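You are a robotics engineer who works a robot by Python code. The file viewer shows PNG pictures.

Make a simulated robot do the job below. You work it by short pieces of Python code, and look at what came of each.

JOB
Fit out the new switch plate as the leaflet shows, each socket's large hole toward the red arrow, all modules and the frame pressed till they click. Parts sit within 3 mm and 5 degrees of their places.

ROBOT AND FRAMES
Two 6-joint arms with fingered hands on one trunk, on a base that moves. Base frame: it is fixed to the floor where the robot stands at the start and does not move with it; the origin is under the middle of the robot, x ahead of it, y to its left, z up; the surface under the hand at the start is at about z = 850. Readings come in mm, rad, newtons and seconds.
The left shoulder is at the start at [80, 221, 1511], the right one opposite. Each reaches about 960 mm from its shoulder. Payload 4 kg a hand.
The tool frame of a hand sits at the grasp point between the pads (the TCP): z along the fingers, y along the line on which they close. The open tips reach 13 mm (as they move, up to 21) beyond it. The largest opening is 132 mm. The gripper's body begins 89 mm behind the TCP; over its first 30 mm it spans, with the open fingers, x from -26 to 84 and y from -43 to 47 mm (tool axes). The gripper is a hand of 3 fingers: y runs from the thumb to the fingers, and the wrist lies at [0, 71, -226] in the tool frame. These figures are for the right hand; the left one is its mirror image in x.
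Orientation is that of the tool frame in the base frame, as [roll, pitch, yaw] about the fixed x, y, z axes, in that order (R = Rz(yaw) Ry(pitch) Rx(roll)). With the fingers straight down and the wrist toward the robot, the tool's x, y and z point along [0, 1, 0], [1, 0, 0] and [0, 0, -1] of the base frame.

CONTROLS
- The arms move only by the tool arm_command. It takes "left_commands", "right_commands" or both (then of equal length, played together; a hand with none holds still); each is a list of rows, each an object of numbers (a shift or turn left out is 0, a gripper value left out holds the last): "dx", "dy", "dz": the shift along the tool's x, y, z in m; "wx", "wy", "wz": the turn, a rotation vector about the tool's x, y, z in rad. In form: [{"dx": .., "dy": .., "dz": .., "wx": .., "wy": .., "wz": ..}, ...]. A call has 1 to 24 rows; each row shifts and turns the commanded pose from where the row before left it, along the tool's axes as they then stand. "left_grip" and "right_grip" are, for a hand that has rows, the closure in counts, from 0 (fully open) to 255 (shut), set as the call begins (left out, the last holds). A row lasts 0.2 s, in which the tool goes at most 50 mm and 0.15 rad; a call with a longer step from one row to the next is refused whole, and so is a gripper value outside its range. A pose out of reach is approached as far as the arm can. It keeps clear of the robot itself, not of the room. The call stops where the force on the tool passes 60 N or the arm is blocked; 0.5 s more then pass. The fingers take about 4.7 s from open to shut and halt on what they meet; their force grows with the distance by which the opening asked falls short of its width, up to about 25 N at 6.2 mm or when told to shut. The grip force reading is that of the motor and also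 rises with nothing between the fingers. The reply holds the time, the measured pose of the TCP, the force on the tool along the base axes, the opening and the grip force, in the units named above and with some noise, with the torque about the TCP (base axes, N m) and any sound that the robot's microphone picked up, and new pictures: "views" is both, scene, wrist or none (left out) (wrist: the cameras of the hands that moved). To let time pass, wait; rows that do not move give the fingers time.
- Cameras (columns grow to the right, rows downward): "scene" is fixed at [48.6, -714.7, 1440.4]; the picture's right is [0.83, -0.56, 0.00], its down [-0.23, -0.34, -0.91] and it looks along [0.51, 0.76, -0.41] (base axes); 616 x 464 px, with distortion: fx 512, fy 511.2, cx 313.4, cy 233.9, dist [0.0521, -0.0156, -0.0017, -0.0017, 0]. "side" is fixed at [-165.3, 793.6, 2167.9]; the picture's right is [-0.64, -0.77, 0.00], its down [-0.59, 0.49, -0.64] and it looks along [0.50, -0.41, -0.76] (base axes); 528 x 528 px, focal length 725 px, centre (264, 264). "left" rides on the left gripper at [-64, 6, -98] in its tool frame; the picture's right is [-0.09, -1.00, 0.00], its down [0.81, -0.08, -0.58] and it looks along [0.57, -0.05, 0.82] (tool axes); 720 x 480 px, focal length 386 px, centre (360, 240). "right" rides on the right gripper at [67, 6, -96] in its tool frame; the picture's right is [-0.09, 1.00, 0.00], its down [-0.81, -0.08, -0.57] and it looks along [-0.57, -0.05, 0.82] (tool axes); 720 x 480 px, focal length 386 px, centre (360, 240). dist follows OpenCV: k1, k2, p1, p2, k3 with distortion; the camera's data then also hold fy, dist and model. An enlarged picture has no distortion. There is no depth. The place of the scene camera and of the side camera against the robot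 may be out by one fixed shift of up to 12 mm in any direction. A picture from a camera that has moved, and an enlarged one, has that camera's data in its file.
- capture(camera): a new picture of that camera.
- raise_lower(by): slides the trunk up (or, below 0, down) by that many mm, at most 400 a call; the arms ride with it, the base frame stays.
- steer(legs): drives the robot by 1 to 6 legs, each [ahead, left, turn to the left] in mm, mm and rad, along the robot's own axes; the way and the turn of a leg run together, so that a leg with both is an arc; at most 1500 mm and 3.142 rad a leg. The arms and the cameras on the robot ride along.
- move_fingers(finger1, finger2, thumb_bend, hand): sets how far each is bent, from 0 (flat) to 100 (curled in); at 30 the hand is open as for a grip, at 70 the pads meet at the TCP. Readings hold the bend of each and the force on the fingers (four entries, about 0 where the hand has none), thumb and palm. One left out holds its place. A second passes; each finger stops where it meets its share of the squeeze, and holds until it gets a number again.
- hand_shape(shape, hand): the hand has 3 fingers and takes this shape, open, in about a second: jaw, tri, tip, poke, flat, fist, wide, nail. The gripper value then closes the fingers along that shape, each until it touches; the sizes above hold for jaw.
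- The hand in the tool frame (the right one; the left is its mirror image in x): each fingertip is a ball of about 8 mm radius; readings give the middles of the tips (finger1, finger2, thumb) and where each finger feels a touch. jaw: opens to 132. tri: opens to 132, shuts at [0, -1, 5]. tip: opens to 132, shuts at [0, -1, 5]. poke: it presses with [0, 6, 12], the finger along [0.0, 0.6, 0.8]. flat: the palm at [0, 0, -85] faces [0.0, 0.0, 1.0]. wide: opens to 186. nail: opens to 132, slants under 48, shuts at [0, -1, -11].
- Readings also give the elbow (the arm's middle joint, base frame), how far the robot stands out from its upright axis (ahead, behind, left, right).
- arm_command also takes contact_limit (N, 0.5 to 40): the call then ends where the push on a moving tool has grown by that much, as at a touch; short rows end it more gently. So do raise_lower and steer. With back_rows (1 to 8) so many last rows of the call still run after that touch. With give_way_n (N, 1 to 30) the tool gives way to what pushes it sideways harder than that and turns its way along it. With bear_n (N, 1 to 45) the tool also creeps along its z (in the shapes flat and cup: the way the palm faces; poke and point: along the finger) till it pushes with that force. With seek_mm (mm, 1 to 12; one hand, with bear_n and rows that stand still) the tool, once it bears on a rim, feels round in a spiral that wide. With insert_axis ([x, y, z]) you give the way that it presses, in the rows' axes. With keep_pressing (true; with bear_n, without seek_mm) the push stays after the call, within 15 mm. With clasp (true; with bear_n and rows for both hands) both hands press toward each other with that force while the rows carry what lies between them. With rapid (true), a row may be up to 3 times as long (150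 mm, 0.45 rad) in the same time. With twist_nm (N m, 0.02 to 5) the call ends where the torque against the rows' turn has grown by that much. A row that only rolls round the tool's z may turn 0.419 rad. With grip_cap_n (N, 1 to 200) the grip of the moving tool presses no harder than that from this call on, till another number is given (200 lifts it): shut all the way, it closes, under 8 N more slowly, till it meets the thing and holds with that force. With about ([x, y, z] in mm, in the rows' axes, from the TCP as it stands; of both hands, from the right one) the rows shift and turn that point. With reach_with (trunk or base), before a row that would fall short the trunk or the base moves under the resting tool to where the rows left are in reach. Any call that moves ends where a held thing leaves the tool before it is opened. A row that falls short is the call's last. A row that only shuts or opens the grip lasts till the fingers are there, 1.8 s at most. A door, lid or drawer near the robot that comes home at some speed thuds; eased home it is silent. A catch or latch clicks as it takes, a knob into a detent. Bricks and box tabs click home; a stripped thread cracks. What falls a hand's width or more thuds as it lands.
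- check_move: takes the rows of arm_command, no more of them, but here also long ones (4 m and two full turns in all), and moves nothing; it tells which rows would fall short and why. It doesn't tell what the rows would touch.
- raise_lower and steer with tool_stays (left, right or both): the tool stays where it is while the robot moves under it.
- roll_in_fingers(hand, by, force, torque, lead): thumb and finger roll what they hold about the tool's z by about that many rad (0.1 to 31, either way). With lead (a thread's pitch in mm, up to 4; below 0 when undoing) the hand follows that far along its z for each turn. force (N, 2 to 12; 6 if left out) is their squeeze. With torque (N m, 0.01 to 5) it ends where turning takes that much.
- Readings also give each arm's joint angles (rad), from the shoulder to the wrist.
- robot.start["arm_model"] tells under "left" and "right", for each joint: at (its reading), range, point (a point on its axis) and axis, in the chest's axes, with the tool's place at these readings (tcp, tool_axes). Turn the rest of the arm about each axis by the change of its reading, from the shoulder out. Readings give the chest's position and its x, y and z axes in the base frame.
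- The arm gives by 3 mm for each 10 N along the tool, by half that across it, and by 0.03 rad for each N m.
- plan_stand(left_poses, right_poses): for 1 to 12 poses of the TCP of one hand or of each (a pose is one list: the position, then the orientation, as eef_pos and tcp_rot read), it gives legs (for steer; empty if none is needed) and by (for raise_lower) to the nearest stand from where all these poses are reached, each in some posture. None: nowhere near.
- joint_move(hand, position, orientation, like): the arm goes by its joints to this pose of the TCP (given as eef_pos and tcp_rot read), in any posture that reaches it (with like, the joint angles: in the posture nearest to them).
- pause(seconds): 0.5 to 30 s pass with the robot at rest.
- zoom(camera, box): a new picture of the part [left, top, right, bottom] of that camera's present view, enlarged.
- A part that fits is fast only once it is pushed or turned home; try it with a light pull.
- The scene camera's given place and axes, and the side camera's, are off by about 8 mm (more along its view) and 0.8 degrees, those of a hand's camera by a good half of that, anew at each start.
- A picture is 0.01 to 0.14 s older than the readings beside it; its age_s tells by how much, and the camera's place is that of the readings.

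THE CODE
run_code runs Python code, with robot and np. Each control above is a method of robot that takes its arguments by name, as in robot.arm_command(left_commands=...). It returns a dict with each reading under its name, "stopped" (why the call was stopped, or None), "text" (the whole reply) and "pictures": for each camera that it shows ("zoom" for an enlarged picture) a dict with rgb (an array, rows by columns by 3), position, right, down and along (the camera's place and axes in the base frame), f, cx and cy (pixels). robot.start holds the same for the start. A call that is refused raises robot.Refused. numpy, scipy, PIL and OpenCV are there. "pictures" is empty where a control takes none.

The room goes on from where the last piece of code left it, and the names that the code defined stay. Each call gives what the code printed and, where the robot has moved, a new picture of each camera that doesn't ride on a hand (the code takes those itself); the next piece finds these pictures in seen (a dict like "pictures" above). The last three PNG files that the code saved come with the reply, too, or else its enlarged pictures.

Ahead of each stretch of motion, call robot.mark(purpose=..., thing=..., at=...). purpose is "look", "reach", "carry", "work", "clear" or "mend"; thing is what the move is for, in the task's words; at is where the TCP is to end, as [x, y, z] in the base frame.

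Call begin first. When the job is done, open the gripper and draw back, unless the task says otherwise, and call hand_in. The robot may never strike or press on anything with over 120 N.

Request:
begin()

```text
The code runs in /workdir/runs/start0.
time_s: 0.0
left_eef_pos: [286.1, 728.2, 984.3]
left_tcp_rot: [3.14, 0.003, 1.571]
left_ft_force: [-0.2, 0.1, -0.6]
left_torque: [-0.01, 0.0, -0.04]
left_finger_gap: 131.9
left_grip_force: 0.0
left_shape: jaw
left_bend: [30.0, 30.0, 30.0]
left_finger forces: [0.1, 0.0, 0.0, 0.1, 0.0, 0.1]
left_fingertips: [[-12.2, 74.5, 4.8], [12.2, 74.4, 5.5], [-0.3, -74.4, 4.1]]
left_joint angles: [1.075, 0.559, 0.0, 1.121, -0.658, -1.967, -1.246]
left_elbow: [190.2, 424.1, 1211.2]
right_eef_pos: [635.4, -24.5, 986.2]
right_tcp_rot: [-3.139, 0.001, 1.57]
right_ft_force: [0.3, -0.4, -0.6]
right_torque: [0.0, -0.03, 0.0]
right_finger_gap: 131.9
right_grip_force: 0.2
right_shape: jaw
right_bend: [30.0, 30.0, 30.0]
right_finger forces: [0.0, 0.0, 0.0, 0.0, 0.0, 0.0]
right_fingertips: [[12.3, 73.7, 5.5], [-12.3, 73.6, 5.0], [-0.8, -75.0, 4.7]]
right_joint angles: [-0.302, 0.951, 0.0, 0.403, 0.215, -2.019, 0.328]
right_elbow: [388.5, -122.3, 1323.5]
trunk travel left (down, up): [-763.0, 77.0]
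robot x, y, heading: [-0.3, -1.4, -0.0]
stands out: [770.0, 290.0, 779.0, 308.0]
chest position: [4.6, 3.3, 1511.3]
chest axes: [[1.0, 0.0, -0.0029], [0.0, 1.0, -0.0019], [0.0029, 0.0019, 1.0]]
at 0 s; pictures: scene, side
```

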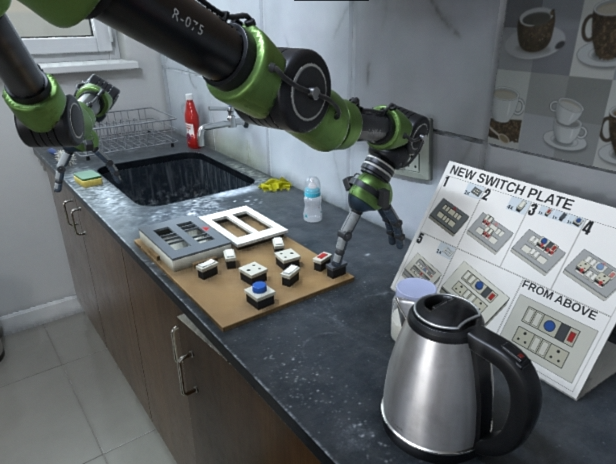

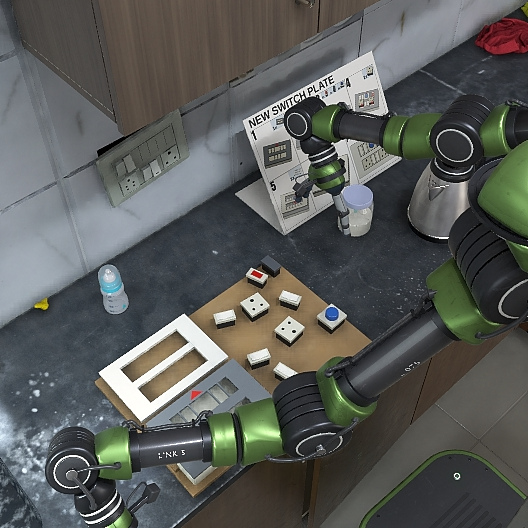

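```python
from PIL import Image
import cv2
def save(p,name):
    Image.fromarray(p['rgb']).save(name)
r=robot.zoom(camera='scene',box=[390,150,616,400]); p=r['pictures']['zoom']; save(p,'leaf.png'); print(p['rgb'].shape, {k:v for k,v in p.items() if k!='rgb'})
r=robot.zoom(camera='scene',box=[125,180,365,340]); p=r['pictures']['zoom']; save(p,'parts.png')
r=robot.zoom(camera='side',box=[90,240,370,500]); p=r['pictures']['zoom']; save(p,'parts2.png')
print(robot.start.keys())
print(robot.start['arm_model'])
```

```text
(462, 616, 3) {'position': array([  48.6, -714.7, 1440.4]), 'right': array([ 0.8307, -0.5566,  0.    ]), 'down': array([-0.231 , -0.3447, -0.9099]), 'along': array([ 0.5065,  0.7559, -0.4149]), 'f': 948.2, 'cx': 44.6, 'cy': 155.1, 'age_s': 0.032}
dict_keys(['stopped', 'text', 'time_s', 'left_eef_pos', 'left_tcp_rot', 'left_ft_force', 'left_torque', 'left_finger_gap', 'left_grip_force', 'left_shape', 'left_bend', 'left_finger forces', 'left_fingertips', 'left_joint angles', 'left_elbow', 'right_eef_pos', 'right_tcp_rot', 'right_ft_force', 'right_torque', 'right_finger_gap', 'right_grip_force', 'right_shape', 'right_bend', 'right_finger forces', 'right_fingertips', 'right_joint angles', 'right_elbow', 'trunk travel left (down, up)', 'robot x, y, heading', 'stands out', 'chest position', 'chest axes', 'pictures', 'arm_model'])
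{'left': {'at': [1.0753, 0.55868, 0.0, 1.12085, -0.65799, -1.96716, -1.24634], 'range': [[-1.8675, 1.8675], [-1.15192, 2.16421], [0.0, 0.0], [0.03491, 2.56563], [-2.86234, 2.86234], [-2.00713, 2.00713], [-3.00197, 3.00197]], 'point': [[75.4, 217.7, 104.4], [75.7, 217.9, 0.8], [104.3, 270.6, -94.4], [186.3, 421.7, -296.4], [240.1, 521.1, -321.8], [349.9, 724.4, -295.9], [305.2, 724.5, -349.7]], 'axis': [[-0.0029, -0.0019, 1.0], [0.8798, -0.4754, 0.0016], [0.0, 0.0, 0.0], [0.8798, -0.4754, 0.0016], [-0.4723, -0.8743, -0.1117], [0.7294, -0.3165, -0.6065], [0.6389, -0.0019, 0.7693]], 'slides': [False, False, False, False, False, False, False], 'tcp': [280.4, 725.0, -521.8], 'tool_axes': [[-0.0006, 1.0, 0.003], [1.0, 0.0006, 0.0051], [0.0051, 0.003, -1.0]]}, 'right': {'at': [-0.30229, 0.95068, 0.0, 0.40387, 0.21415, -2.01917, 0.32812], 'range': [[-1.8675, 1.8675], [-1.15192, 2.16421], [0.0, 0.0], [0.03491, 2.56563], [-2.86234, 2.86234], [-2.00713, 2.00713], [-3.00197, 3.00197]], 'point': [[75.4, -224.0, 103.5], [75.7, -223.8, -0.1], [163.3, -196.4, -65.2], [388.6, -126.0, -186.0], [483.0, -96.5, -246.3], [700.0, -28.8, -295.4], [655.3, -28.6, -349.3]], 'axis': [[0.0029, 0.0019, -1.0], [0.2977, -0.9547, -0.001], [0.0, 0.0, 0.0], [0.2977, -0.9547, -0.001], [0.933, 0.2912, -0.2114], [0.2479, -0.946, -0.2087], [-0.6395, 0.002, -0.7688]], 'slides': [False, False, False, False, False, False, False], 'tcp': [630.3, -28.2, -521.4], 'tool_axes': [[-0.0001, 1.0, 0.0027], [1.0, 0.0001, 0.0043], [0.0043, 0.0027, -1.0]]}}
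at 0 s; pictures: leaf.png, parts.png, parts2.png
```

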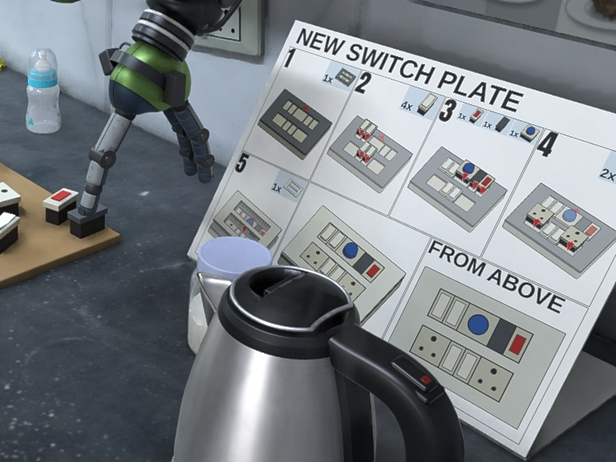

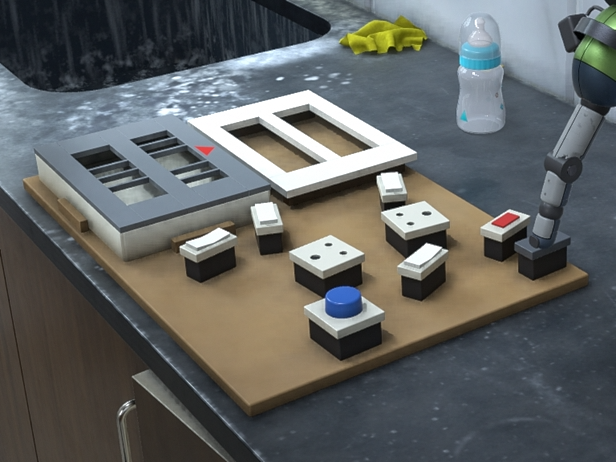

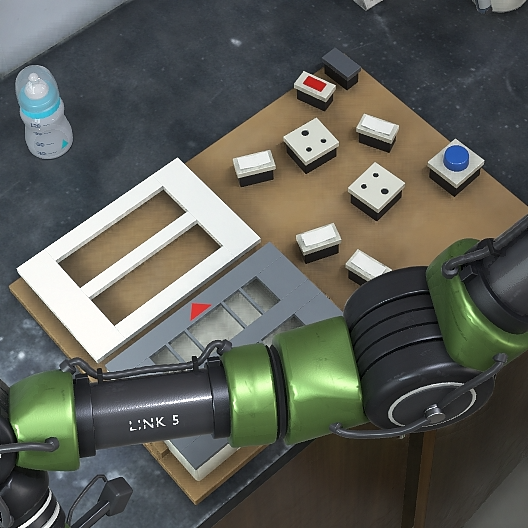

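```python
def Z(cam,box,name=None):
    r=robot.zoom(camera=cam,box=box); p=r['pictures']['zoom']
    if name: save(p,name)
    return p
p=Z('scene',[420,165,530,255],'l1.png')
p=Z('scene',[506,195,616,295],'l2.png')
p=Z('scene',[490,275,610,395],'l3.png')
```

```text
at 0 s; pictures: l1.png, l2.png, l3.png
```

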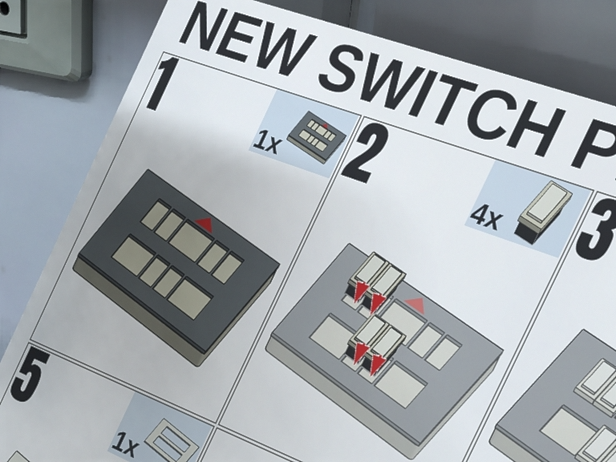

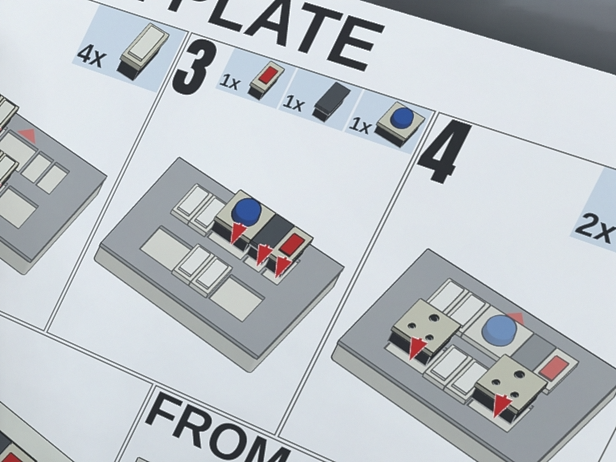

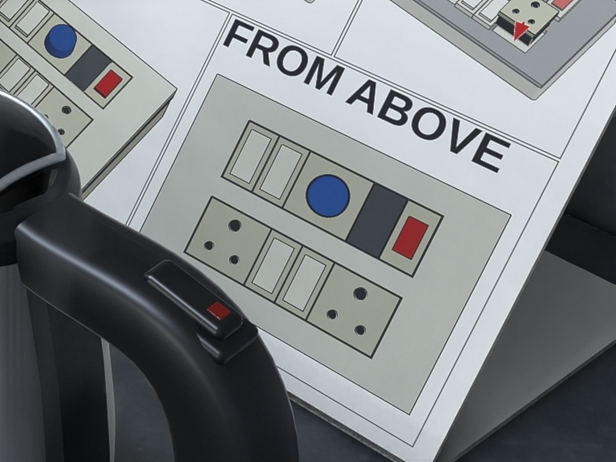

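```python
p=Z('scene',[395,225,515,325],'l4.png')
r=robot.capture(camera='right'); save(r['pictures']['right'],'r0.png'); pr0=r['pictures']['right']
r=robot.capture(camera='left'); save(r['pictures']['left'],'l0.png'); pl0=r['pictures']['left']
print({k:v for k,v in pr0.items() if k!='rgb'})
```

```text
{'position': array([ 641.8,   42.1, 1081.2]), 'right': array([ 9.957e-01, -9.270e-02, -3.000e-04]), 'down': array([-0.0755, -0.8138,  0.5763]), 'along': array([-0.0536, -0.5737, -0.8172]), 'f': 385.8, 'cx': 360.0, 'cy': 240.0, 'age_s': 0.027}
at 0 s; pictures: l4.png, r0.png, l0.png
```

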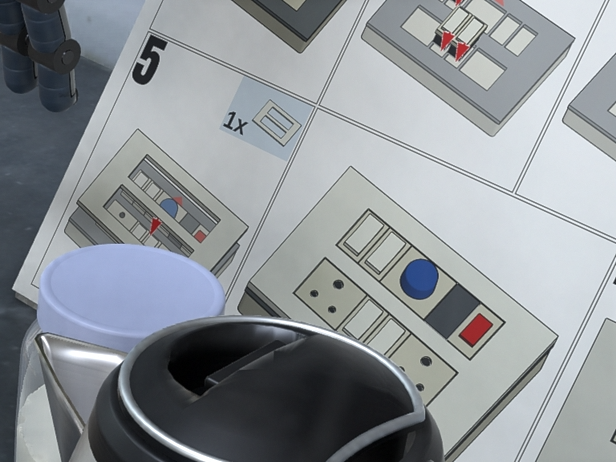

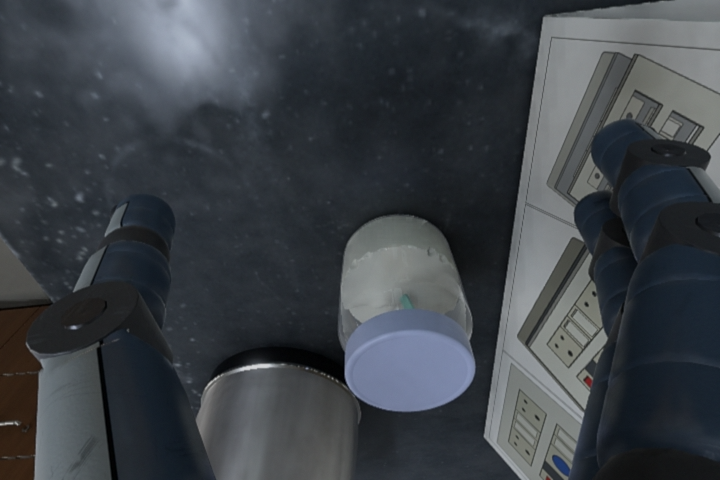

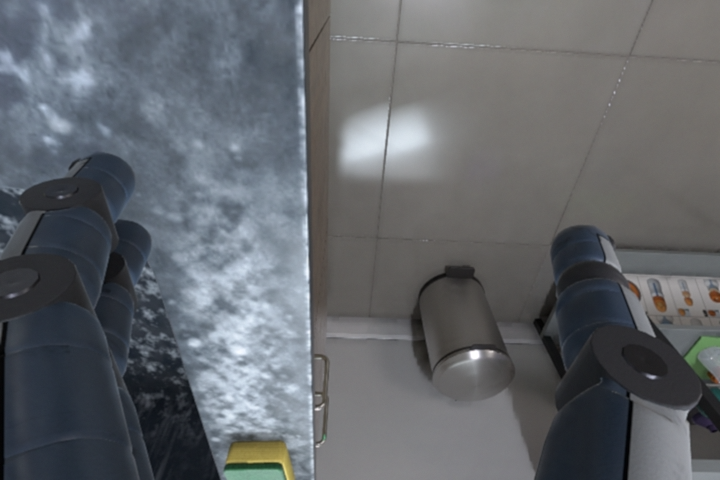

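```python
sA=Z('scene',[130,200,250,290],'a.png')
sB=Z('scene',[190,190,300,272],'b.png')
dA=Z('side',[90,305,240,455],'c.png')
for p in (sA,sB,dA): print({k:v for k,v in p.items() if k!='rgb'})
```

```text
{'position': array([  48.6, -714.7, 1440.4]), 'right': array([ 0.8307, -0.5566,  0.    ]), 'down': array([-0.231 , -0.3447, -0.9099]), 'along': array([ 0.5065,  0.7559, -0.4149]), 'f': 2626.3, 'cx': 937.1, 'cy': 173.8, 'age_s': 0.032}
{'position': array([  48.6, -714.7, 1440.4]), 'right': array([ 0.8307, -0.5566,  0.    ]), 'down': array([-0.231 , -0.3447, -0.9099]), 'along': array([ 0.5065,  0.7559, -0.4149]), 'f': 2880.0, 'cx': 691.4, 'cy': 247.2, 'age_s': 0.032}
{'position': array([-165.3,  793.6, 2167.9]), 'right': array([-0.6351, -0.7724,  0.    ]), 'down': array([-0.5907,  0.4857, -0.6444]), 'along': array([ 0.4977, -0.4092, -0.7647]), 'f': 2553.2, 'cx': 612.5, 'cy': -144.3, 'age_s': 0.035}
at 0 s; pictures: a.png, b.png, c.png
```

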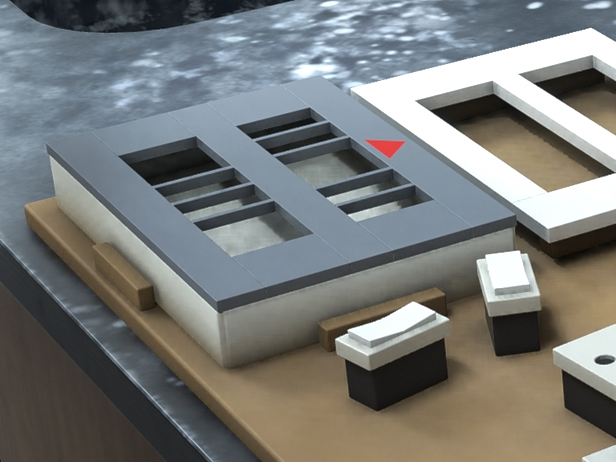

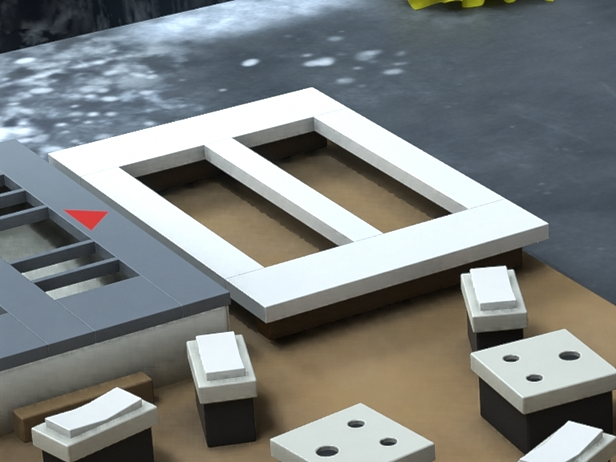

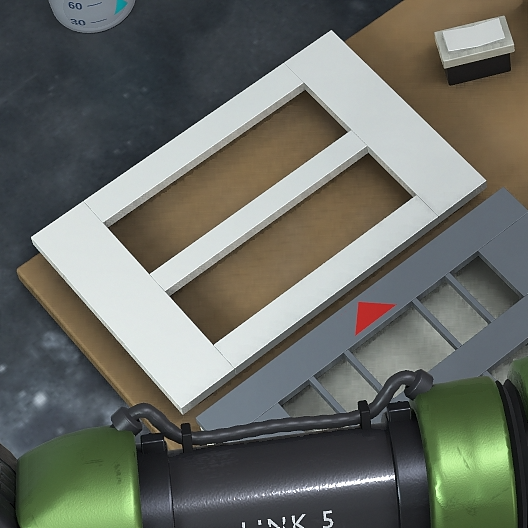

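```python
sC=Z('scene',[230,228,355,322],'a.png')
dB=Z('side',[205,250,310,355],'b.png')
dC=Z('side',[240,285,355,400],'c.png')
def ray(p,u,v):
    d=np.array(p['along'])+np.array(p['right'])*(u-p['cx'])/p['f']+np.array(p['down'])*(v-p['cy'])/p['f']
    return np.array(p['position'],float), d/np.linalg.norm(d)
def onz(p,u,v,z):
    o,d=ray(p,u,v); return o+d*(z-o[2])/d[2]
def tri(*obs):
    A=np.zeros((3,3));b=np.zeros(3)
    for p,u,v in obs:
        o,d=ray(p,u,v);M=np.eye(3)-np.outer(d,d);A+=M;b+=M@o
    X=np.linalg.solve(A,b)
    res=[np.linalg.norm(np.cross(X-ray(p,u,v)[0],ray(p,u,v)[1])) for p,u,v in obs]
    return X,res
def proj(p,X):
    X=np.atleast_2d(X)-np.array(p['position'])
    z=X@np.array(p['along'])
    return np.c_[p['cx']+p['f']*(X@np.array(p['right']))/z,p['cy']+p['f']*(X@np.array(p['down']))/z]
np.set_printoptions(precision=1,suppress=True)
for a,b in [((313,87),(32,237)),((549,223),(332,30)),((266,307),(486,181)),((49,156),(182,408))]:
    print(tri((sB,*a),(dA,*b)))
```

```text
(array([658.9, 554.2, 893.6]), [np.float64(3.7511397499368515), np.float64(3.751139749936828)])
(array([668.6, 334. , 895.4]), [np.float64(3.737649810201046), np.float64(3.7376498102012423)])
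(array([521. , 327.9, 894.7]), [np.float64(3.399869420405238), np.float64(3.3998694204052815)])
(array([511.3, 547.6, 892.1]), [np.float64(3.0521875868239006), np.float64(3.052187586823932)])
at 0 s; pictures: a.png, b.png, c.png
```

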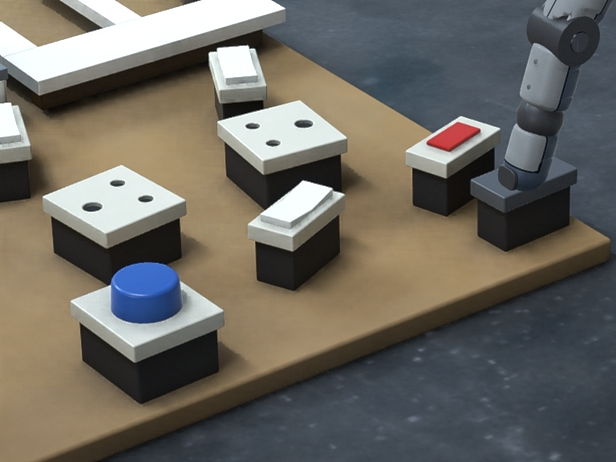

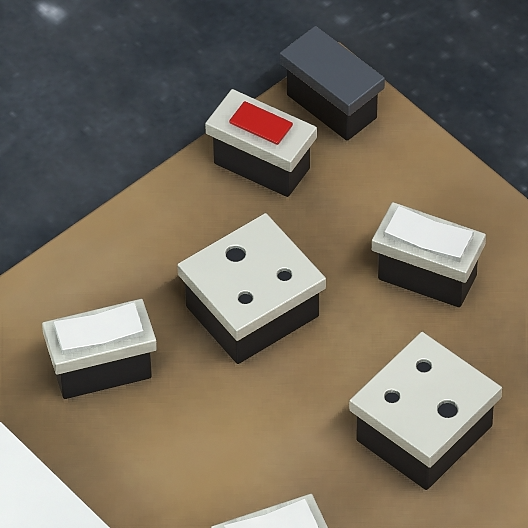

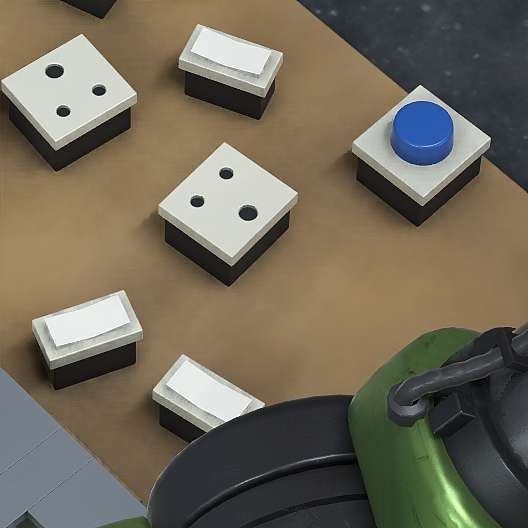

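```python
def T(a,b): 
    X,r=tri(a,b); print(X,round(r[0],1)); return X
print('plate'); T((sA,516,215),(dA,506,188)); T((sA,405,142),(dA,359,302));T((sA,364,141),(dA,355,335));T((sA,390,158),(dA,395,305))
print('sock A (far)'); 
for a,b in [((303,123),(235,254)),((252,126),(245,298)),((273,143),(284,274)),((300,101),(178,268)),((347,137),(266,213)),((266,163),(326,281)),((218,125),(237,337))]: T((sC,*a),(dB,*b))
print('sock B')
for a,b in [((92,207),(448,409)),((118,183),(392,396)),((146,199),(424,366)),((121,166),(349,404)),((186,201),(422,332)),((108,235),(502,388)),((43,196),(429,461))]: T((sC,*a),(dB,*b))
print('dimmer')
for a,b in [((223,310),(421,85)),((135,347),(491,138)),((71,303),(420,200))]: T((sC,*a),(dC,*b))
print('ind')
for a,b in [((406,152),(292,166)),((462,117),(206,123)),((501,128),(232,89)),((446,165),(317,130))]: T((sC,*a),(dB,*b))
print('board corner'); T((sC,610,240),(dB,342,41))
```

```text
plate
[503.5 326.2 906.8] 3.6
[495.8 436.8 906.3] 2.9
[480.  450.8 905.9] 2.6
[481.5 422.3 906.4] 3.0
sock A (far)
[598.6 202.  902.1] 3.3
[577.4 213.6 901.8] 3.1
[576.4 192.5 902. ] 3.0
[610.2 224.9 900.7] 4.1
[607.6 177.4 902.4] 3.4
[564.  179.5 900.1] 3.9
[566.  227.7 899. ] 4.0
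sock B
[477.5 184.3 901.8] 2.9
[497.7 198.1 901.8] 3.0
[500.9 177.5 901.8] 3.1
[507.2 214.  900.5] 3.4
[515.2 166.3 901.5] 3.1
[471.9 158.9 900.9] 3.2
[463.9 207.  900.9] 3.6
dimmer
[480.6  73.  902.8] 3.0
[437.2  68.5 902.3] 3.0
[433.2 117.4 900.1] 2.8
ind
[622.4 150.7 901.1] 4.2
[665.  165.4 901.8] 3.6
[672.6 144.2 902.5] 3.7
[630.6 129.2 901.5] 3.8
board corner
[682.1  71.1 873.2] 3.6
at 0 s; pictures: none, as the robot has not moved
```

```python
from scipy.spatial.transform import Rotation as Rot
def pose(r,h): return np.array(r[h+'_eef_pos'],float), Rot.from_euler('xyz',r[h+'_tcp_rot']).as_matrix()
def tips(r,h):
    P,R=pose(r,h); return P+np.array(r[h+'_fingertips'])@R.T
def mark(p,pts,name,sc=1,rad=3):
    im=p['rgb'].copy()
    if sc!=1: im=cv2.resize(im,None,fx=sc,fy=sc,interpolation=cv2.INTER_CUBIC)
    for u,v in proj(p,pts):
        cv2.circle(im,(int(round(u*sc)),int(round(v*sc))),rad,(255,0,255),1)
    Image.fromarray(im).save(name)
S=robot.start
h1=Z('scene',[320,200,430,283]); mark(h1,tips(S,'right'),'a.png')
h2=Z('side',[280,160,370,250]); mark(h2,tips(S,'right'),'b.png')
h3=Z('scene',[35,125,145,208]); mark(h3,tips(S,'left'),'c.png')
print(tips(S,'right'),tips(S,'left'))
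print(proj(h1,tips(S,'right')),proj(h2,tips(S,'right')),proj(h3,tips(S,'left')))
```

```text
[[709.1 -12.3 980.5]
 [709.  -36.9 981. ]
 [560.4 -25.2 981.7]] [[360.6 716.  979.7]
 [360.5 740.4 978.9]
 [211.7 727.9 980.1]]
[[391.  252.6]
 [436.  275.8]
 [ 87.3 368.9]] [[ 76.8 247. ]
 [124.1 218.2]
 [361.5 445.6]] [[465.  311.2]
 [451.8 299.8]
 [138.9 359.8]]
at 0 s; pictures: a.png, b.png, c.png
```

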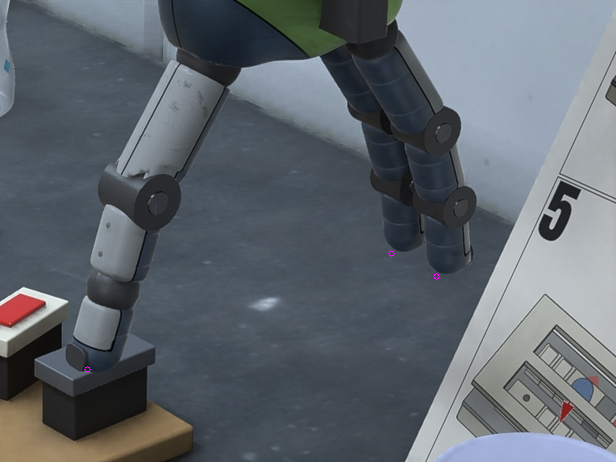

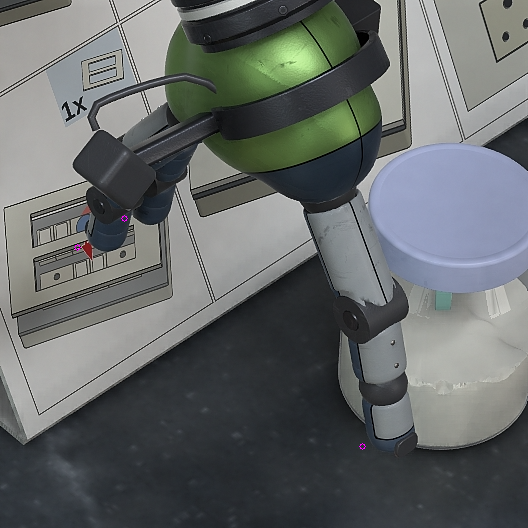

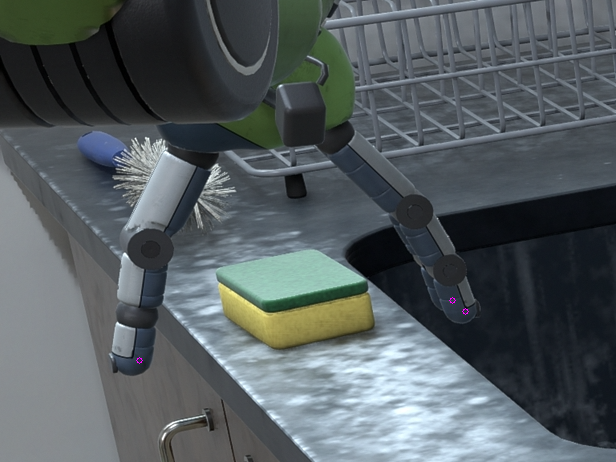

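```python
from scipy.optimize import least_squares
tr=tips(S,'right'); tl=tips(S,'left')
known=[('scene',h1,(404,231),tr[0]),('scene',h1,(447,253),tr[1]),('scene',h1,(96,347),tr[2]),
('side',h2,(107,232),tr[0]),('side',h2,(153,205),tr[1]),('side',h2,(391,431),tr[2]),
('scene',h3,(461,307),tl[0]),('scene',h3,(132,357),tl[2])]
pairs=[]
for a,b in [((313,87),(32,237)),((549,223),(332,30)),((266,307),(486,181)),((49,156),(182,408))]: pairs.append(((sB,a),(dA,b)))
for a,b in [((516,215),(506,188)),((405,142),(359,302)),((364,141),(355,335)),((390,158),(395,305))]: pairs.append(((sA,a),(dA,b)))
for a,b in [((303,123),(235,254)),((252,126),(245,298)),((273,143),(284,274)),((92,207),(448,409)),((118,183),(392,396)),((146,199),(424,366))]: pairs.append(((sC,a),(dB,b)))
for a,b in [((223,310),(421,85)),((135,347),(491,138))]: pairs.append(((sC,a),(dC,b)))
for a,b in [((501,128),(232,89)),((446,165),(317,130))]: pairs.append(((sC,a),(dB,b)))
def corr(p,c):
    # c: shift (camera axes, mm), rotvec (camera axes)
    C=np.c_[p['right'],p['down'],p['along']]
    U,_,Vt=np.linalg.svd(C); C=U@Vt
    C2=C@Rot.from_rotvec(c[3:6]).as_matrix()
    q=dict(p); q['position']=np.array(p['position'])+C@c[:3]; q['right'],q['down'],q['along']=C2.T
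    return q
X0=np.array([tri((a[0],*a[1]),(b[0],*b[1]))[0] for a,b in pairs])
def res(x):
    c={'scene':x[:6],'side':x[6:12]}; X=x[12:].reshape(-1,3); o=[]
    for k in c: o+=list(c[k][:3]/8)+list(c[k][3:]/0.009)
    for k,p,uv,P in known: o+=list((proj(corr(p,c[k]),P)[0]-uv)/2.5)
    for (a,b),P in zip(pairs,X):
        o+=list((proj(corr(a[0],c['scene']),P)[0]-a[1])/1.); o+=list((proj(corr(b[0],c['side']),P)[0]-b[1])/1.)
    o+=list((X[:4,2]-X[:4,2].mean())/0.3); o+=list((X[4:8,2]-X[4:8,2].mean())/0.3); o+=list((X[8:,2]-X[8:,2].mean())/0.4)
    return np.array(o)
sol=least_squares(res,np.r_[np.zeros(12),X0.ravel()],x_scale='jac')
CAL={'scene':sol.x[:6],'side':sol.x[6:12]}
print(sol.cost, CAL['scene'][:3],np.degrees(CAL['scene'][3:]),CAL['side'][:3],np.degrees(CAL['side'][3:]))
X=sol.x[12:].reshape(-1,3);print(X)
cs=lambda p:corr(p,CAL['scene']); cd=lambda p:corr(p,CAL['side'])
print('board',tri((cs(sC),610,240),(cd(dB),342,41)))
zp=X[4:8,2].mean()
print('plate')
for uv in [(46,144),(320,77),(516,215),(219,301)]: print(onz(cs(sA),*uv,zp))
print('near row')
for uv in [(119,156),(197,136),(315,234),(232,257),(151,187),(234,167),(174,203),(254,184),(193,222),(273,200)]: print(onz(cs(sA),*uv,zp))
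print('far row')
for uv in [(236,126),(309,106),(434,201),(358,223),(253,140),(330,121),(273,156),(350,137),(316,190),(393,168),(337,207),(414,184)]: print(onz(cs(sA),*uv,zp))
zf=X[:4,2].mean()
print('frame holes')
for uv in [(104,223),(305,84),(349,131),(148,274),(168,294),(368,150),(416,195),(215,346)]: print(onz(cd(dA),*uv,zf))
```

```text
10.901663388244163 [-0.4  9.9 10.7] [ 0.2 -0.1  0.5] [-1.3  2.5  1. ] [-0.1 -0.4  0.4]
[[666.  565.1 885.9]
 [675.2 344.1 886. ]
 [526.8 338.1 885.9]
 [517.1 558.3 885.6]
 [509.2 336.3 898.4]
 [501.6 447.3 898.4]
 [485.7 461.3 898.4]
 [487.2 432.8 898.5]
 [604.5 211.7 892.2]
 [583.1 223.3 892.2]
 [582.2 202.2 892.2]
 [482.7 194.2 892.2]
 [503.1 207.9 892.2]
 [506.2 187.3 892.2]
 [485.7  82.6 892.3]
 [442.   78.3 892.1]
 [678.8 153.6 892.1]
 [636.2 138.6 891.7]]
board (array([688.1,  80.5, 862.1]), [np.float64(0.15099392062009698), np.float64(0.15099392062002825)])
plate
[351.7 549.7 898.4]
[499.4 554.6 898.4]
[509.7 336.5 898.4]
[362.4 330.7 898.4]
near row
[377.2 513.5 898.4]
[417.9 515.5 898.4]
[423.5 371.6 898.4]
[383.  370.3 898.4]
[378.  467.7 898.4]
[419.7 467.4 898.4]
[381.  443.2 898.4]
[420.5 442.2 898.4]
[381.1 417.2 898.4]
[421.3 419.1 898.4]
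far row
[438.8 516.4 898.4]
[479.5 520.  898.4]
[484.4 373.5 898.4]
[444.8 371.3 898.4]
[439.5 494.1 898.4]
[480.8 494.8 898.4]
[440.5 469.1 898.4]
[481.2 469.4 898.4]
[442.6 418.1 898.4]
[483.7 421.  898.4]
[443.5 393.9 898.4]
[484.5 397.3 898.4]
frame holes
[647.  527.6 885.8]
[652.6 380.2 885.8]
[607.4 379.7 885.8]
[601.4 526.5 885.8]
[582.9 524.9 885.8]
[589.1 378.9 885.8]
[545.3 375.7 885.8]
[537.6 522.9 885.8]
at 0 s; pictures: none, as the robot has not moved
```

```python
def rect(p,uvs,z):
    P=np.array([onz(p,*uv,z) for uv in uvs]); c=P.mean(0)
    e1=(P[1]-P[0]+P[2]-P[3])/2; e2=(P[2]-P[1]+P[3]-P[0])/2
    return c,np.linalg.norm(e1),np.degrees(np.arctan2(e1[1],e1[0])),np.linalg.norm(e2),np.degrees(np.arctan2(e2[1],e2[0]))
zm=892.1
for n,p,uvs in [('blank',cd(dB),[(349,107),(279,54),(317,26),(385,77)]),('ind',cd(dB),[(292,164),(205,123),(232,89),(317,128)]),
 ('S4',cd(dB),[(468,271),(371,238),(392,203),(487,234)]),('S3',cd(dB),[(157,340),(55,364),(42,322),(143,299)]),
 ('sockA',cd(dB),[(237,334),(177,267),(266,213),(327,280)]),('sockB',cd(dB),[(349,403),(429,459),(502,387),(422,331)]),
 ('dim',cd(dC),[(420,197),(351,141),(421,85),(491,138)]),('S2',cd(dC),[(143,330),(48,361),(31,320),(125,290)]),
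 ('S1',cs(sA),[(368,358),(451,320),(416,303),(335,338)])]:
    r_=rect(p,uvs,zm); print(n,r_[0],np.array(r_[1:]))
AM=S['arm_model']
def fk(h,q,chest=None):
    m=AM[h]; Rm=np.eye(3); t=np.zeros(3); pts=[]
    for i in range(7):
        a=np.array(m['axis'][i]); pt=np.array(m['point'][i]); pts.append(Rm@pt+t)
        if np.linalg.norm(a)<.5: continue
        Ri=Rot.from_rotvec(a/np.linalg.norm(a)*(q[i]-m['at'][i])).as_matrix()
        t=Rm@(pt-Ri@pt)+t; Rm=Rm@Ri
    P=Rm@np.array(m['tcp'])+t; Rt=Rm@np.array(m['tool_axes']).T
    C=np.array(S['chest axes']).T; c=np.array(S['chest position']) if chest is None else chest
    return C@P+c, C@Rt, np.array(pts)@C.T+c
print(fk('left',S['left_joint angles']))
idx=[0,1,3,4,5,6]
def ik(h,P,R,q0,dz=0):
    c=np.array(S['chest position'])+[0,0,dz]
    rg=np.array(AM[h]['range'])[idx]
    def f(x):
        q=np.zeros(7);q[idx]=x; p,r,_=fk(h,q,c)
        return np.r_[(p-P)/200,Rot.from_matrix(r@R.T).as_rotvec()]
    s=least_squares(f,np.clip(np.array(q0)[idx],rg[:,0]+1e-3,rg[:,1]-1e-3),bounds=(rg[:,0],rg[:,1]),max_nfev=40)
    q=np.zeros(7);q[idx]=s.x
    return q,np.linalg.norm(s.fun)
def Rd(a):
    # fingers down, tool y at heading a (deg) in base frame
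    a=np.radians(a); y=np.array([np.cos(a),np.sin(a),0]); z=np.array([0,0,-1.]); return np.c_[np.cross(y,z),y,z]
np.set_printoptions(precision=2,suppress=True,linewidth=150)
for P in [(430,443,915),(495,196,892),(655,110,892)]:
  print(P)
  for sgn in (1,-1):
    q=np.array(S['left_joint angles'])
    for a in range(0,271,30):
        q,e=ik('left',np.array(P),Rd(sgn*a),q); print(sgn*a,q,round(e,3))
```

```text
blank [660.  109.8 892.1] [ 44.3   5.5  24.2 -84.2]
ind [653.4 157.  892.1] [ 45.5  19.3  23.3 -69.3]
S4 [557.5 140.  892.1] [ 45.4  27.2  21.9 -64.5]
S3 [609.8 282.5 892.1] [ 45.   66.2  23.  -22.9]
sockA [591.9 212.5 892.1] [ 45.3  -3.5  48.5 -92.6]
sockB [494.6 196.4 892.1] [  44.2 -170.7   48.7  -80.2]
dim [462.3 104.4 892.1] [ 44.3   4.5  48.3 -86.2]
S2 [483.3 290.3 892.1] [ 45.5  71.1  23.1 -19.2]
S1 [419.4 272.7 892.1] [ 44.9  14.8  25.4 102. ]
(array([283.7, 727.5, 987.5]), array([[-0.,  1.,  0.],
       [ 1.,  0.,  0.],
       [ 0.,  0., -1.]]), array([[  80.3,  221.2, 1615.1],
       [  80.3,  221.2, 1511.5],
       [ 108.7,  273.7, 1416.1],
       [ 190.1,  424.5, 1213.6],
       [ 243.9,  523.8, 1187.9],
       [ 353.8,  727.1, 1213.2],
       [ 309. ,  727.2, 1159.6]]))
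(430, 443, 915)
0 [ 0.51  0.16  0.    1.45 -0.38 -2.01 -0.65] 0.244
30 [ 0.56  0.14  0.    1.44 -0.03 -2.01 -0.05] 0.342
60 [ 0.61  0.15  0.    1.45  0.33 -2.01  0.57] 0.27
90 [ 0.69  0.18  0.    1.47  0.59 -2.01  1.06] 0.058
120 [ 0.73  0.11  0.    1.56  0.7  -1.78  1.48] 0.0
150 [ 0.73  0.01  0.    1.68  0.66 -1.46  1.89] 0.0
180 [ 0.67 -0.07  0.    1.77  0.45 -1.16  2.4 ] 0.0
210 [ 0.6  -0.1   0.    1.8   0.11 -1.    3.  ] 0.047
240 [ 0.79 -0.17  0.    1.8   0.3  -0.86  3.  ] 0.473
270 [ 0.95 -0.32  0.    1.76  0.6  -0.51  3.  ] 0.851
0 [ 0.51  0.16  0.    1.45 -0.38 -2.01 -0.65] 0.244
-30 [ 0.43  0.18  0.    1.47 -0.62 -2.01 -1.12] 0.016
-60 [ 0.4   0.09  0.    1.58 -0.7  -1.74 -1.54] 0.0
-90 [ 0.41 -0.    0.    1.7  -0.64 -1.41 -1.97] 0.0
-120 [ 0.47 -0.08  0.    1.78 -0.4  -1.12 -2.5 ] 0.0
-150 [ 0.5  -0.11  0.    1.8  -0.13 -0.99 -3.  ] 0.117
-180 [ 0.31 -0.19  0.    1.8  -0.34 -0.82 -3.  ] 0.537
-210 [ 0.17 -0.34  0.    1.74 -0.66 -0.44 -3.  ] 0.905
-240 [ 0.73  0.11  0.    1.56 -2.44  1.78 -1.66] 0.0
-270 [ 0.69  0.18  0.    1.46 -2.55  2.01 -2.08] 0.058
(495, 196, 892)
0 [-0.05  0.21  0.    1.3   0.04 -2.01  0.07] 0.269
30 [ 0.01  0.21  0.    1.33  0.37 -2.01  0.64] 0.169
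60 [ 0.08  0.19  0.    1.39  0.61 -1.96  1.09] 0.0
90 [ 0.11  0.1   0.    1.51  0.7  -1.67  1.51] 0.0
120 [ 0.09 -0.    0.    1.63  0.64 -1.34  1.94] 0.0
150 [ 0.03 -0.07  0.    1.71  0.4  -1.05  2.49] 0.0
180 [ 0.01 -0.11  0.    1.73  0.14 -0.92  3.  ] 0.126
210 [ 0.19 -0.19  0.    1.72  0.36 -0.74  3.  ] 0.538
240 [ 0.32 -0.32  0.    1.65  0.7  -0.36  3.  ] 0.895
270 [-0.23  0.12  0.    1.48  2.45  1.74  1.72] 0.0
0 [-0.05  0.21  0.    1.3   0.04 -2.01  0.07] 0.269
-30 [-0.11  0.21  0.    1.32 -0.3  -2.01 -0.51] 0.206
-60 [-0.19  0.21  0.    1.37 -0.57 -2.01 -0.99] 0.005
-90 [-0.23  0.12  0.    1.49 -0.69 -1.74 -1.42] 0.0
-120 [-0.22  0.02  0.    1.6  -0.67 -1.42 -1.84] 0.0
-150 [-0.17 -0.06  0.    1.69 -0.48 -1.11 -2.35] 0.0
-180 [-0.09 -0.1   0.    1.73 -0.1  -0.94 -3.  ] 0.027
-210 [-0.27 -0.16  0.    1.73 -0.3  -0.8  -3.  ] 0.446
-240 [-0.43 -0.29  0.    1.68 -0.6  -0.47 -3.  ] 0.82
-270 [ 0.11  0.1   0.    1.51 -2.44  1.67 -1.63] 0.0
(655, 110, 892)
0 [-0.17  0.92  0.    0.21  0.11 -1.71  0.15] 0.143
30 [-0.12  0.91  0.    0.21  0.4  -1.63  0.56] 0.103
60 [-0.08  0.9   0.    0.21  0.62 -1.46  0.94] 0.023
90 [-0.07  0.96  0.    0.03  0.79 -1.15  1.24] 0.072
120 [-0.08  0.95  0.    0.03  0.82 -0.87  1.67] 0.18
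150 [-0.14  0.95  0.    0.03  0.53 -0.56  2.37] 0.259
180 [-0.13  0.94  0.    0.03  0.23 -0.45  3.  ] 0.332
210 [-0.04  0.88  0.    0.03  0.55 -0.29  3.  ] 0.611
240 [-0.32  0.96  0.    0.03  2.32  1.08  1.79] 0.102
270 [-0.31  0.94  0.    0.11  2.46  1.35  2.13] 0.0
0 [-0.17  0.92  0.    0.21  0.11 -1.71  0.15] 0.143
-30 [-0.23  0.92  0.    0.21 -0.19 -1.7  -0.27] 0.137
-60 [-0.27  0.91  0.    0.21 -0.46 -1.59 -0.67] 0.085
-90 [-0.31  0.94  0.    0.11 -0.68 -1.36 -1.01] 0.0
-120 [-0.32  0.96  0.    0.03 -0.82 -1.08 -1.35] 0.102
-150 [-0.29  0.95  0.    0.03 -0.79 -0.78 -1.81] 0.206
-180 [-0.22  0.95  0.    0.03 -0.34 -0.5  -2.66] 0.27
-210 [-0.28  0.93  0.    0.03 -0.31 -0.42 -3.  ] 0.397
-240 [-0.35  0.85  0.    0.03 -0.67 -0.21 -3.  ] 0.69
-270 [-0.07  0.96  0.    0.03 -2.35  1.15 -1.9 ] 0.072
at 0 s; pictures: none, as the robot has not moved
```

```python
print('wall foot',onz(cd(S['pictures']['side']),0,330,850),onz(cd(S['pictures']['side']),450,45,850))
print('counter edge',onz(cd(S['pictures']['side']),170,520,850),onz(cd(S['pictures']['side']),440,335,850))
xw=onz(cd(S['pictures']['side']),0,330,850)[0]
o,d=ray(cd(S['pictures']['side']),25,52); w=o+d*(xw-o[0])/d[0]; print('cabinet back',w,'front',onz(cd(S['pictures']['side']),122,133,w[2]))
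PC=np.array([430.8,442.9]); PY=2.4
def slot(a,b): 
    t=np.radians(PY); return PC+a*np.array([np.cos(t),np.sin(t)])+b*np.array([-np.sin(t),np.cos(t)])
poses={'S1':((419.4,272.7,889),104),'S2':((483.3,290.3,889),161),'S3':((609.8,282.5,889),156.5),'S4':((557.5,140,889),116.5),'ind':((653.4,157,889),110),'blank':((660,109.8,889),95.5),'dim':((462.3,104.4,889),94),'sockA':((591.9,212.5,889),87),'sockB':((494.6,196.4,889),-80.5),'frame':((596,451,884),182.4),'framepl':((431,443,905),182.4)}
for n,(a,b) in {'f1':(31,62),'f2':(31,37),'f6':(31,-62),'n1':(-31,49),'n3':(-31,12),'n6':(-31,-49)}.items():
    poses[n]=((*slot(a,b),915),92.4); poses[n+'up']=((*slot(a,b),945),92.4)
for dz in (0,40,75):
    print('dz',dz)
    for n,(P,a) in poses.items():
        q0=[.3,.1,0,1.5,.6*np.sign(a),-1.7,1.5*np.sign(a)]
        q,e=ik('left',np.array(P),Rd(a),q0,dz); print('  ',n,q,round(e,3))
```

```text
wall foot [923.77 670.44 850.  ] [1016.15 -924.24  850.  ]
counter edge [334.26 622.9  850.  ] [292.86 -63.87 850.  ]
cabinet back [ 923.77  433.67 1456.68] front [ 635.79  421.68 1456.68]
dz 0
   S1 [ 0.36 -0.1   0.    1.72  0.7  -1.68  1.52] 0.0
   S2 [ 0.27 -0.09  0.    1.71  0.43 -1.06  2.44] 0.0
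   S3 [ 0.19  0.26  0.    1.3   0.45 -1.    2.4 ] 0.0
   S4 [-0.04  0.18  0.    1.4   0.63 -1.26  1.98] 0.0
   ind [ 0.    0.51  0.    0.91  0.7  -1.24  1.74] 0.0
   blank [-0.07  0.62  0.    0.72  0.72 -1.29  1.55] 0.0
   dim [-0.12 -0.    0.    1.62  0.69 -1.48  1.75] 0.0
   sockA [ 0.12  0.4   0.    1.09  0.69 -1.62  1.39] 0.0
   sockB [-0.22  0.15  0.    1.44 -0.66 -1.83 -1.28] 0.0
   frame [ 0.47  0.34  0.    1.16  0.35 -0.88  2.57] 0.0
   framepl [ 0.66 -0.07  0.    1.74  0.43 -1.11  2.44] 0.0
   f1 [ 0.76  0.38  0.    1.19  0.57 -2.01  0.98] 0.001
   f1up [ 0.75  0.35  0.    1.3   0.59 -2.01  1.05] 0.088
   f2 [ 0.72  0.33  0.    1.26  0.59 -2.01  1.03] 0.001
   f2up [ 0.71  0.3   0.    1.38  0.6  -2.01  1.1 ] 0.084
   f6 [ 0.55  0.17  0.    1.48  0.65 -1.96  1.23] 0.0
   f6up [ 0.54  0.17  0.    1.58  0.67 -2.01  1.29] 0.018
   n1 [ 0.81  0.18  0.    1.45  0.55 -2.01  0.98] 0.103
   n1up [ 0.8   0.15  0.    1.57  0.57 -2.01  1.03] 0.179
   n3 [ 0.75  0.12  0.    1.54  0.58 -2.01  1.04] 0.085
   n3up [ 0.74  0.08  0.    1.65  0.59 -2.01  1.1 ] 0.157
   n6 [ 0.64  0.03  0.    1.65  0.63 -2.01  1.16] 0.034
   n6up [ 0.63  0.    0.    1.76  0.64 -2.01  1.22] 0.102
dz 40
   S1 [ 0.36 -0.09  0.    1.59  0.69 -1.59  1.44] 0.0
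   S2 [ 0.27 -0.07  0.    1.58  0.46 -0.95  2.38] 0.0
   S3 [ 0.19  0.28  0.    1.14  0.49 -0.88  2.33] 0.0
   S4 [-0.04  0.2   0.    1.26  0.66 -1.16  1.9 ] 0.0
   ind [ 0.    0.58  0.    0.68  0.74 -1.11  1.62] 0.0
   blank [-0.07  0.82  0.    0.21  0.81 -1.06  1.31] 0.002
   dim [-0.12  0.01  0.    1.49  0.7  -1.39  1.67] 0.0
   sockA [ 0.12  0.44  0.    0.9   0.69 -1.51  1.29] 0.0
   sockB [-0.22  0.17  0.    1.3  -0.65 -1.73 -1.21] 0.0
   frame [ 0.47  0.37  0.    0.99  0.4  -0.76  2.5 ] 0.0
   framepl [ 0.66 -0.06  0.    1.62  0.46 -1.    2.38] 0.0
   f1 [ 0.76  0.41  0.    1.04  0.54 -1.9   0.91] 0.0
   f1up [ 0.76  0.39  0.    1.15  0.56 -1.98  0.97] 0.0
   f2 [ 0.72  0.35  0.    1.12  0.56 -1.9   0.96] 0.0
   f2up [ 0.72  0.34  0.    1.23  0.58 -1.98  1.02] 0.0
   f6 [ 0.55  0.18  0.    1.36  0.63 -1.86  1.15] 0.0
   f6up [ 0.55  0.17  0.    1.45  0.65 -1.93  1.21] 0.0
   n1 [ 0.82  0.23  0.    1.29  0.52 -2.    0.89] 0.0
   n1up [ 0.81  0.2   0.    1.41  0.54 -2.01  0.95] 0.076
   n3 [ 0.76  0.16  0.    1.39  0.56 -1.99  0.96] 0.0
   n3up [ 0.76  0.13  0.    1.5   0.57 -2.01  1.02] 0.06
   n6 [ 0.65  0.05  0.    1.51  0.6  -1.95  1.08] 0.0
   n6up [ 0.65  0.04  0.    1.61  0.62 -2.01  1.14] 0.01
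dz 75
   S1 [ 0.36 -0.07  0.    1.47  0.69 -1.51  1.38] 0.0
   S2 [ 0.27 -0.05  0.    1.45  0.5  -0.86  2.32] 0.0
   S3 [ 0.19  0.32  0.    0.98  0.55 -0.77  2.25] 0.0
   S4 [-0.04  0.23  0.    1.11  0.7  -1.07  1.81] 0.0
   ind [ 0.    0.76  0.    0.21  0.87 -0.9   1.38] 0.011
   blank [-0.08  0.77  0.    0.21  0.85 -0.98  1.25] 0.084
   dim [-0.12  0.03  0.    1.36  0.71 -1.31  1.6 ] 0.0
   sockA [ 0.12  0.51  0.    0.68  0.7  -1.39  1.19] 0.0
   sockB [-0.22  0.2   0.    1.15 -0.64 -1.64 -1.14] 0.0
   frame [ 0.47  0.43  0.    0.79  0.47 -0.63  2.41] 0.0
   framepl [ 0.66 -0.05  0.    1.49  0.49 -0.91  2.32] 0.0
   f1 [ 0.76  0.45  0.    0.86  0.52 -1.78  0.84] 0.0
   f1up [ 0.76  0.41  0.    1.01  0.53 -1.88  0.9 ] 0.0
   f2 [ 0.72  0.39  0.    0.96  0.54 -1.8   0.89] 0.0
   f2up [ 0.72  0.36  0.    1.1   0.55 -1.89  0.95] 0.0
   f6 [ 0.55  0.2   0.    1.22  0.61 -1.77  1.08] 0.0
   f6up [ 0.55  0.18  0.    1.34  0.63 -1.85  1.14] 0.0
   n1 [ 0.82  0.26  0.    1.15  0.5  -1.9   0.83] 0.0
   n1up [ 0.82  0.24  0.    1.27  0.52 -1.98  0.88] 0.0
   n3 [ 0.76  0.18  0.    1.26  0.53 -1.89  0.9 ] 0.0
   n3up [ 0.76  0.16  0.    1.37  0.55 -1.98  0.95] 0.0
   n6 [ 0.65  0.07  0.    1.39  0.58 -1.86  1.02] 0.0
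   n6up [ 0.65  0.06  0.    1.5   0.6  -1.93  1.07] 0.0
at 0 s; pictures: none, as the robot has not moved
```

```python
from scipy.spatial.transform import Slerp
from scipy.interpolate import CubicSpline, PchipInterpolator
last=S
def show(r,full=False):
    P,R=pose(r,'left')
    hd=np.degrees(np.arctan2(R[1,1],R[0,1]))
    print('t',r['time_s'],'P',P,'hd %.2f'%hd,'zax',np.round(R[:2,2]*1000,0),'F',r['left_ft_force'],'gap',r['left_finger_gap'],'gf',r['left_grip_force'],'chest',r['chest position'][2],'stop',r['stopped'])
    if full: print(r['text'])
    else:
        for l in r['text'].split('\n'):
            if not l.startswith(('left_','right_','time_s','trunk travel','robot x','stands out','chest')): print('   >',l)
def rows_from(poses_,P0=None,R0=None):
    if P0 is None: P0,R0=pose(last,'left')
    rows=[]
    for P,R in poses_:
        d=R0.T@(np.array(P)-P0)/1000; w=Rot.from_matrix(R0.T@R).as_rotvec()
        rows.append(dict(dx=float(d[0]),dy=float(d[1]),dz=float(d[2]),wx=float(w[0]),wy=float(w[1]),wz=float(w[2]))); P0,R0=np.array(P,float),R
    return rows
def plan(wps,vmax=35,wmax=0.11,nmin=2,start=None):
    P0,R0=pose(last,'left') if start is None else start
    Ps=np.array([P0]+[w[0] for w in wps],float); Rs=[R0]+[w[1] for w in wps]
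    seg=[max(np.linalg.norm(Ps[i+1]-Ps[i])/vmax,Rot.from_matrix(Rs[i].T@Rs[i+1]).magnitude()/wmax,1e-3) for i in range(len(wps))]
    s=np.r_[0,np.cumsum(seg)]
    fp=PchipInterpolator(s,Ps); fr=Slerp(s,Rot.from_matrix(Rs))
    n=max(nmin,int(np.ceil(s[-1]*1.0+2)))
    v=np.minimum(1,np.minimum((np.arange(n)+.6)/2.2,(n-np.arange(n)-.5)/2.4)); u=np.cumsum(v)/v.sum()*s[-1]; u[-1]=s[-1]
    return [(fp(x),fr(x).as_matrix()) for x in u]
def chest_dz(): return last['chest position'][2]-S['chest position'][2]
def feas(path,dz=None,q=None,pr=True):
    q=np.array(last['left_joint angles']) if q is None else q; dz=chest_dz() if dz is None else dz; es=[]
    for P,R in path:
        q,e=ik('left',P,R,q,dz); es.append(e)
        if pr: print(P,q,round(e,3))
    return max(es),q
def go(path,grip=None,**kw):
    global last
    rows=rows_from(path)
    if grip is not None: kw['left_grip']=int(grip)
    while rows:
        last=robot.arm_command(left_commands=rows[:24],**kw); rows=rows[24:]
        if last['stopped']: break
    show(last); return last
def still(n=1,grip=None,**kw):
    global last
    if grip is not None: kw['left_grip']=int(grip)
    last=robot.arm_command(left_commands=[dict(dx=0)]*n,**kw); show(last); return last
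def lean(R,deg): return Rot.from_euler('y',-deg,degrees=True).as_matrix()@R
P0,R0=pose(S,'left')
print(robot.check_move(left_commands=rows_from([((*slot(-31,49),930),Rd(92.4))]))['text'])
path=plan([((400,620,1020),lean(Rd(45),12)),((470,450,985),lean(Rd(100),5))],start=(P0+[0,0,70],R0))
feas(path,dz=70)
```

```text
left hand would fall short: row 1 (row 1: joint 5 at its end (1 is at the shoulder); short by 256.0 mm and 1.536 rad; the last pose is in reach with the trunk moved by 50.0 mm; with reach_with the robot looks for a place from which the rows are in reach)
left fingertips at the last pose, as now bent (base frame): [[405.0, 565.0, 926.0], [381.0, 564.0, 926.0], [400.0, 415.0, 926.0]]
[ 291.02  724.89 1053.  ] [ 1.07  0.57  0.    1.09 -0.64 -1.98 -1.2 ] 0.0
[ 303.95  715.86 1049.57] [ 1.05  0.58  0.    1.07 -0.59 -2.01 -1.12] 0.01
[ 321.16  702.95 1044.91] [ 1.04  0.59  0.    1.02 -0.51 -2.01 -0.99] 0.069
[ 337.59  689.51 1040.32] [ 1.02  0.61  0.    0.95 -0.42 -2.01 -0.87] 0.117
[ 353.11  675.54 1035.82] [ 1.01  0.65  0.    0.86 -0.32 -2.01 -0.73] 0.155
[ 367.57  661.07 1031.39] [ 0.99  0.73  0.    0.69 -0.22 -2.01 -0.58] 0.181
[ 380.84  646.11 1027.06] [ 0.98  0.76  0.    0.6  -0.12 -2.01 -0.45] 0.201
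[ 392.77  630.68 1022.81] [ 0.96  0.74  0.    0.63 -0.03 -2.01 -0.32] 0.221
[ 403.29  614.79 1018.66] [ 0.95  0.46  0.    1.1   0.08 -2.01 -0.17] 0.225
[ 413.23  598.33 1014.58] [ 0.92  0.42  0.    1.15  0.16 -2.01  0.  ] 0.228
[ 422.78  581.29 1010.56] [ 0.89  0.39  0.    1.19  0.25 -2.01  0.17] 0.218
[ 431.85  563.67 1006.61] [ 0.86  0.36  0.    1.23  0.33 -2.01  0.34] 0.195
[ 440.34  545.48 1002.72] [ 0.83  0.34  0.    1.26  0.41 -2.01  0.5 ] 0.161
[448.14 526.74 998.91] [ 0.8   0.32  0.    1.29  0.48 -2.01  0.65] 0.117
[455.17 507.46 995.17] [ 0.78  0.31  0.    1.31  0.55 -2.01  0.79] 0.064
[461.32 487.65 991.5 ] [ 0.75  0.3   0.    1.33  0.6  -2.01  0.92] 0.004
[466.5  467.32 987.92] [ 0.72  0.26  0.    1.37  0.65 -1.95  1.05] 0.0
[469.2  454.36 985.72] [ 0.7   0.24  0.    1.4   0.68 -1.91  1.13] 0.0
[470. 450. 985.] [ 0.7   0.23  0.    1.4   0.68 -1.89  1.16] 0.0
at 0 s; pictures: scene, side
```

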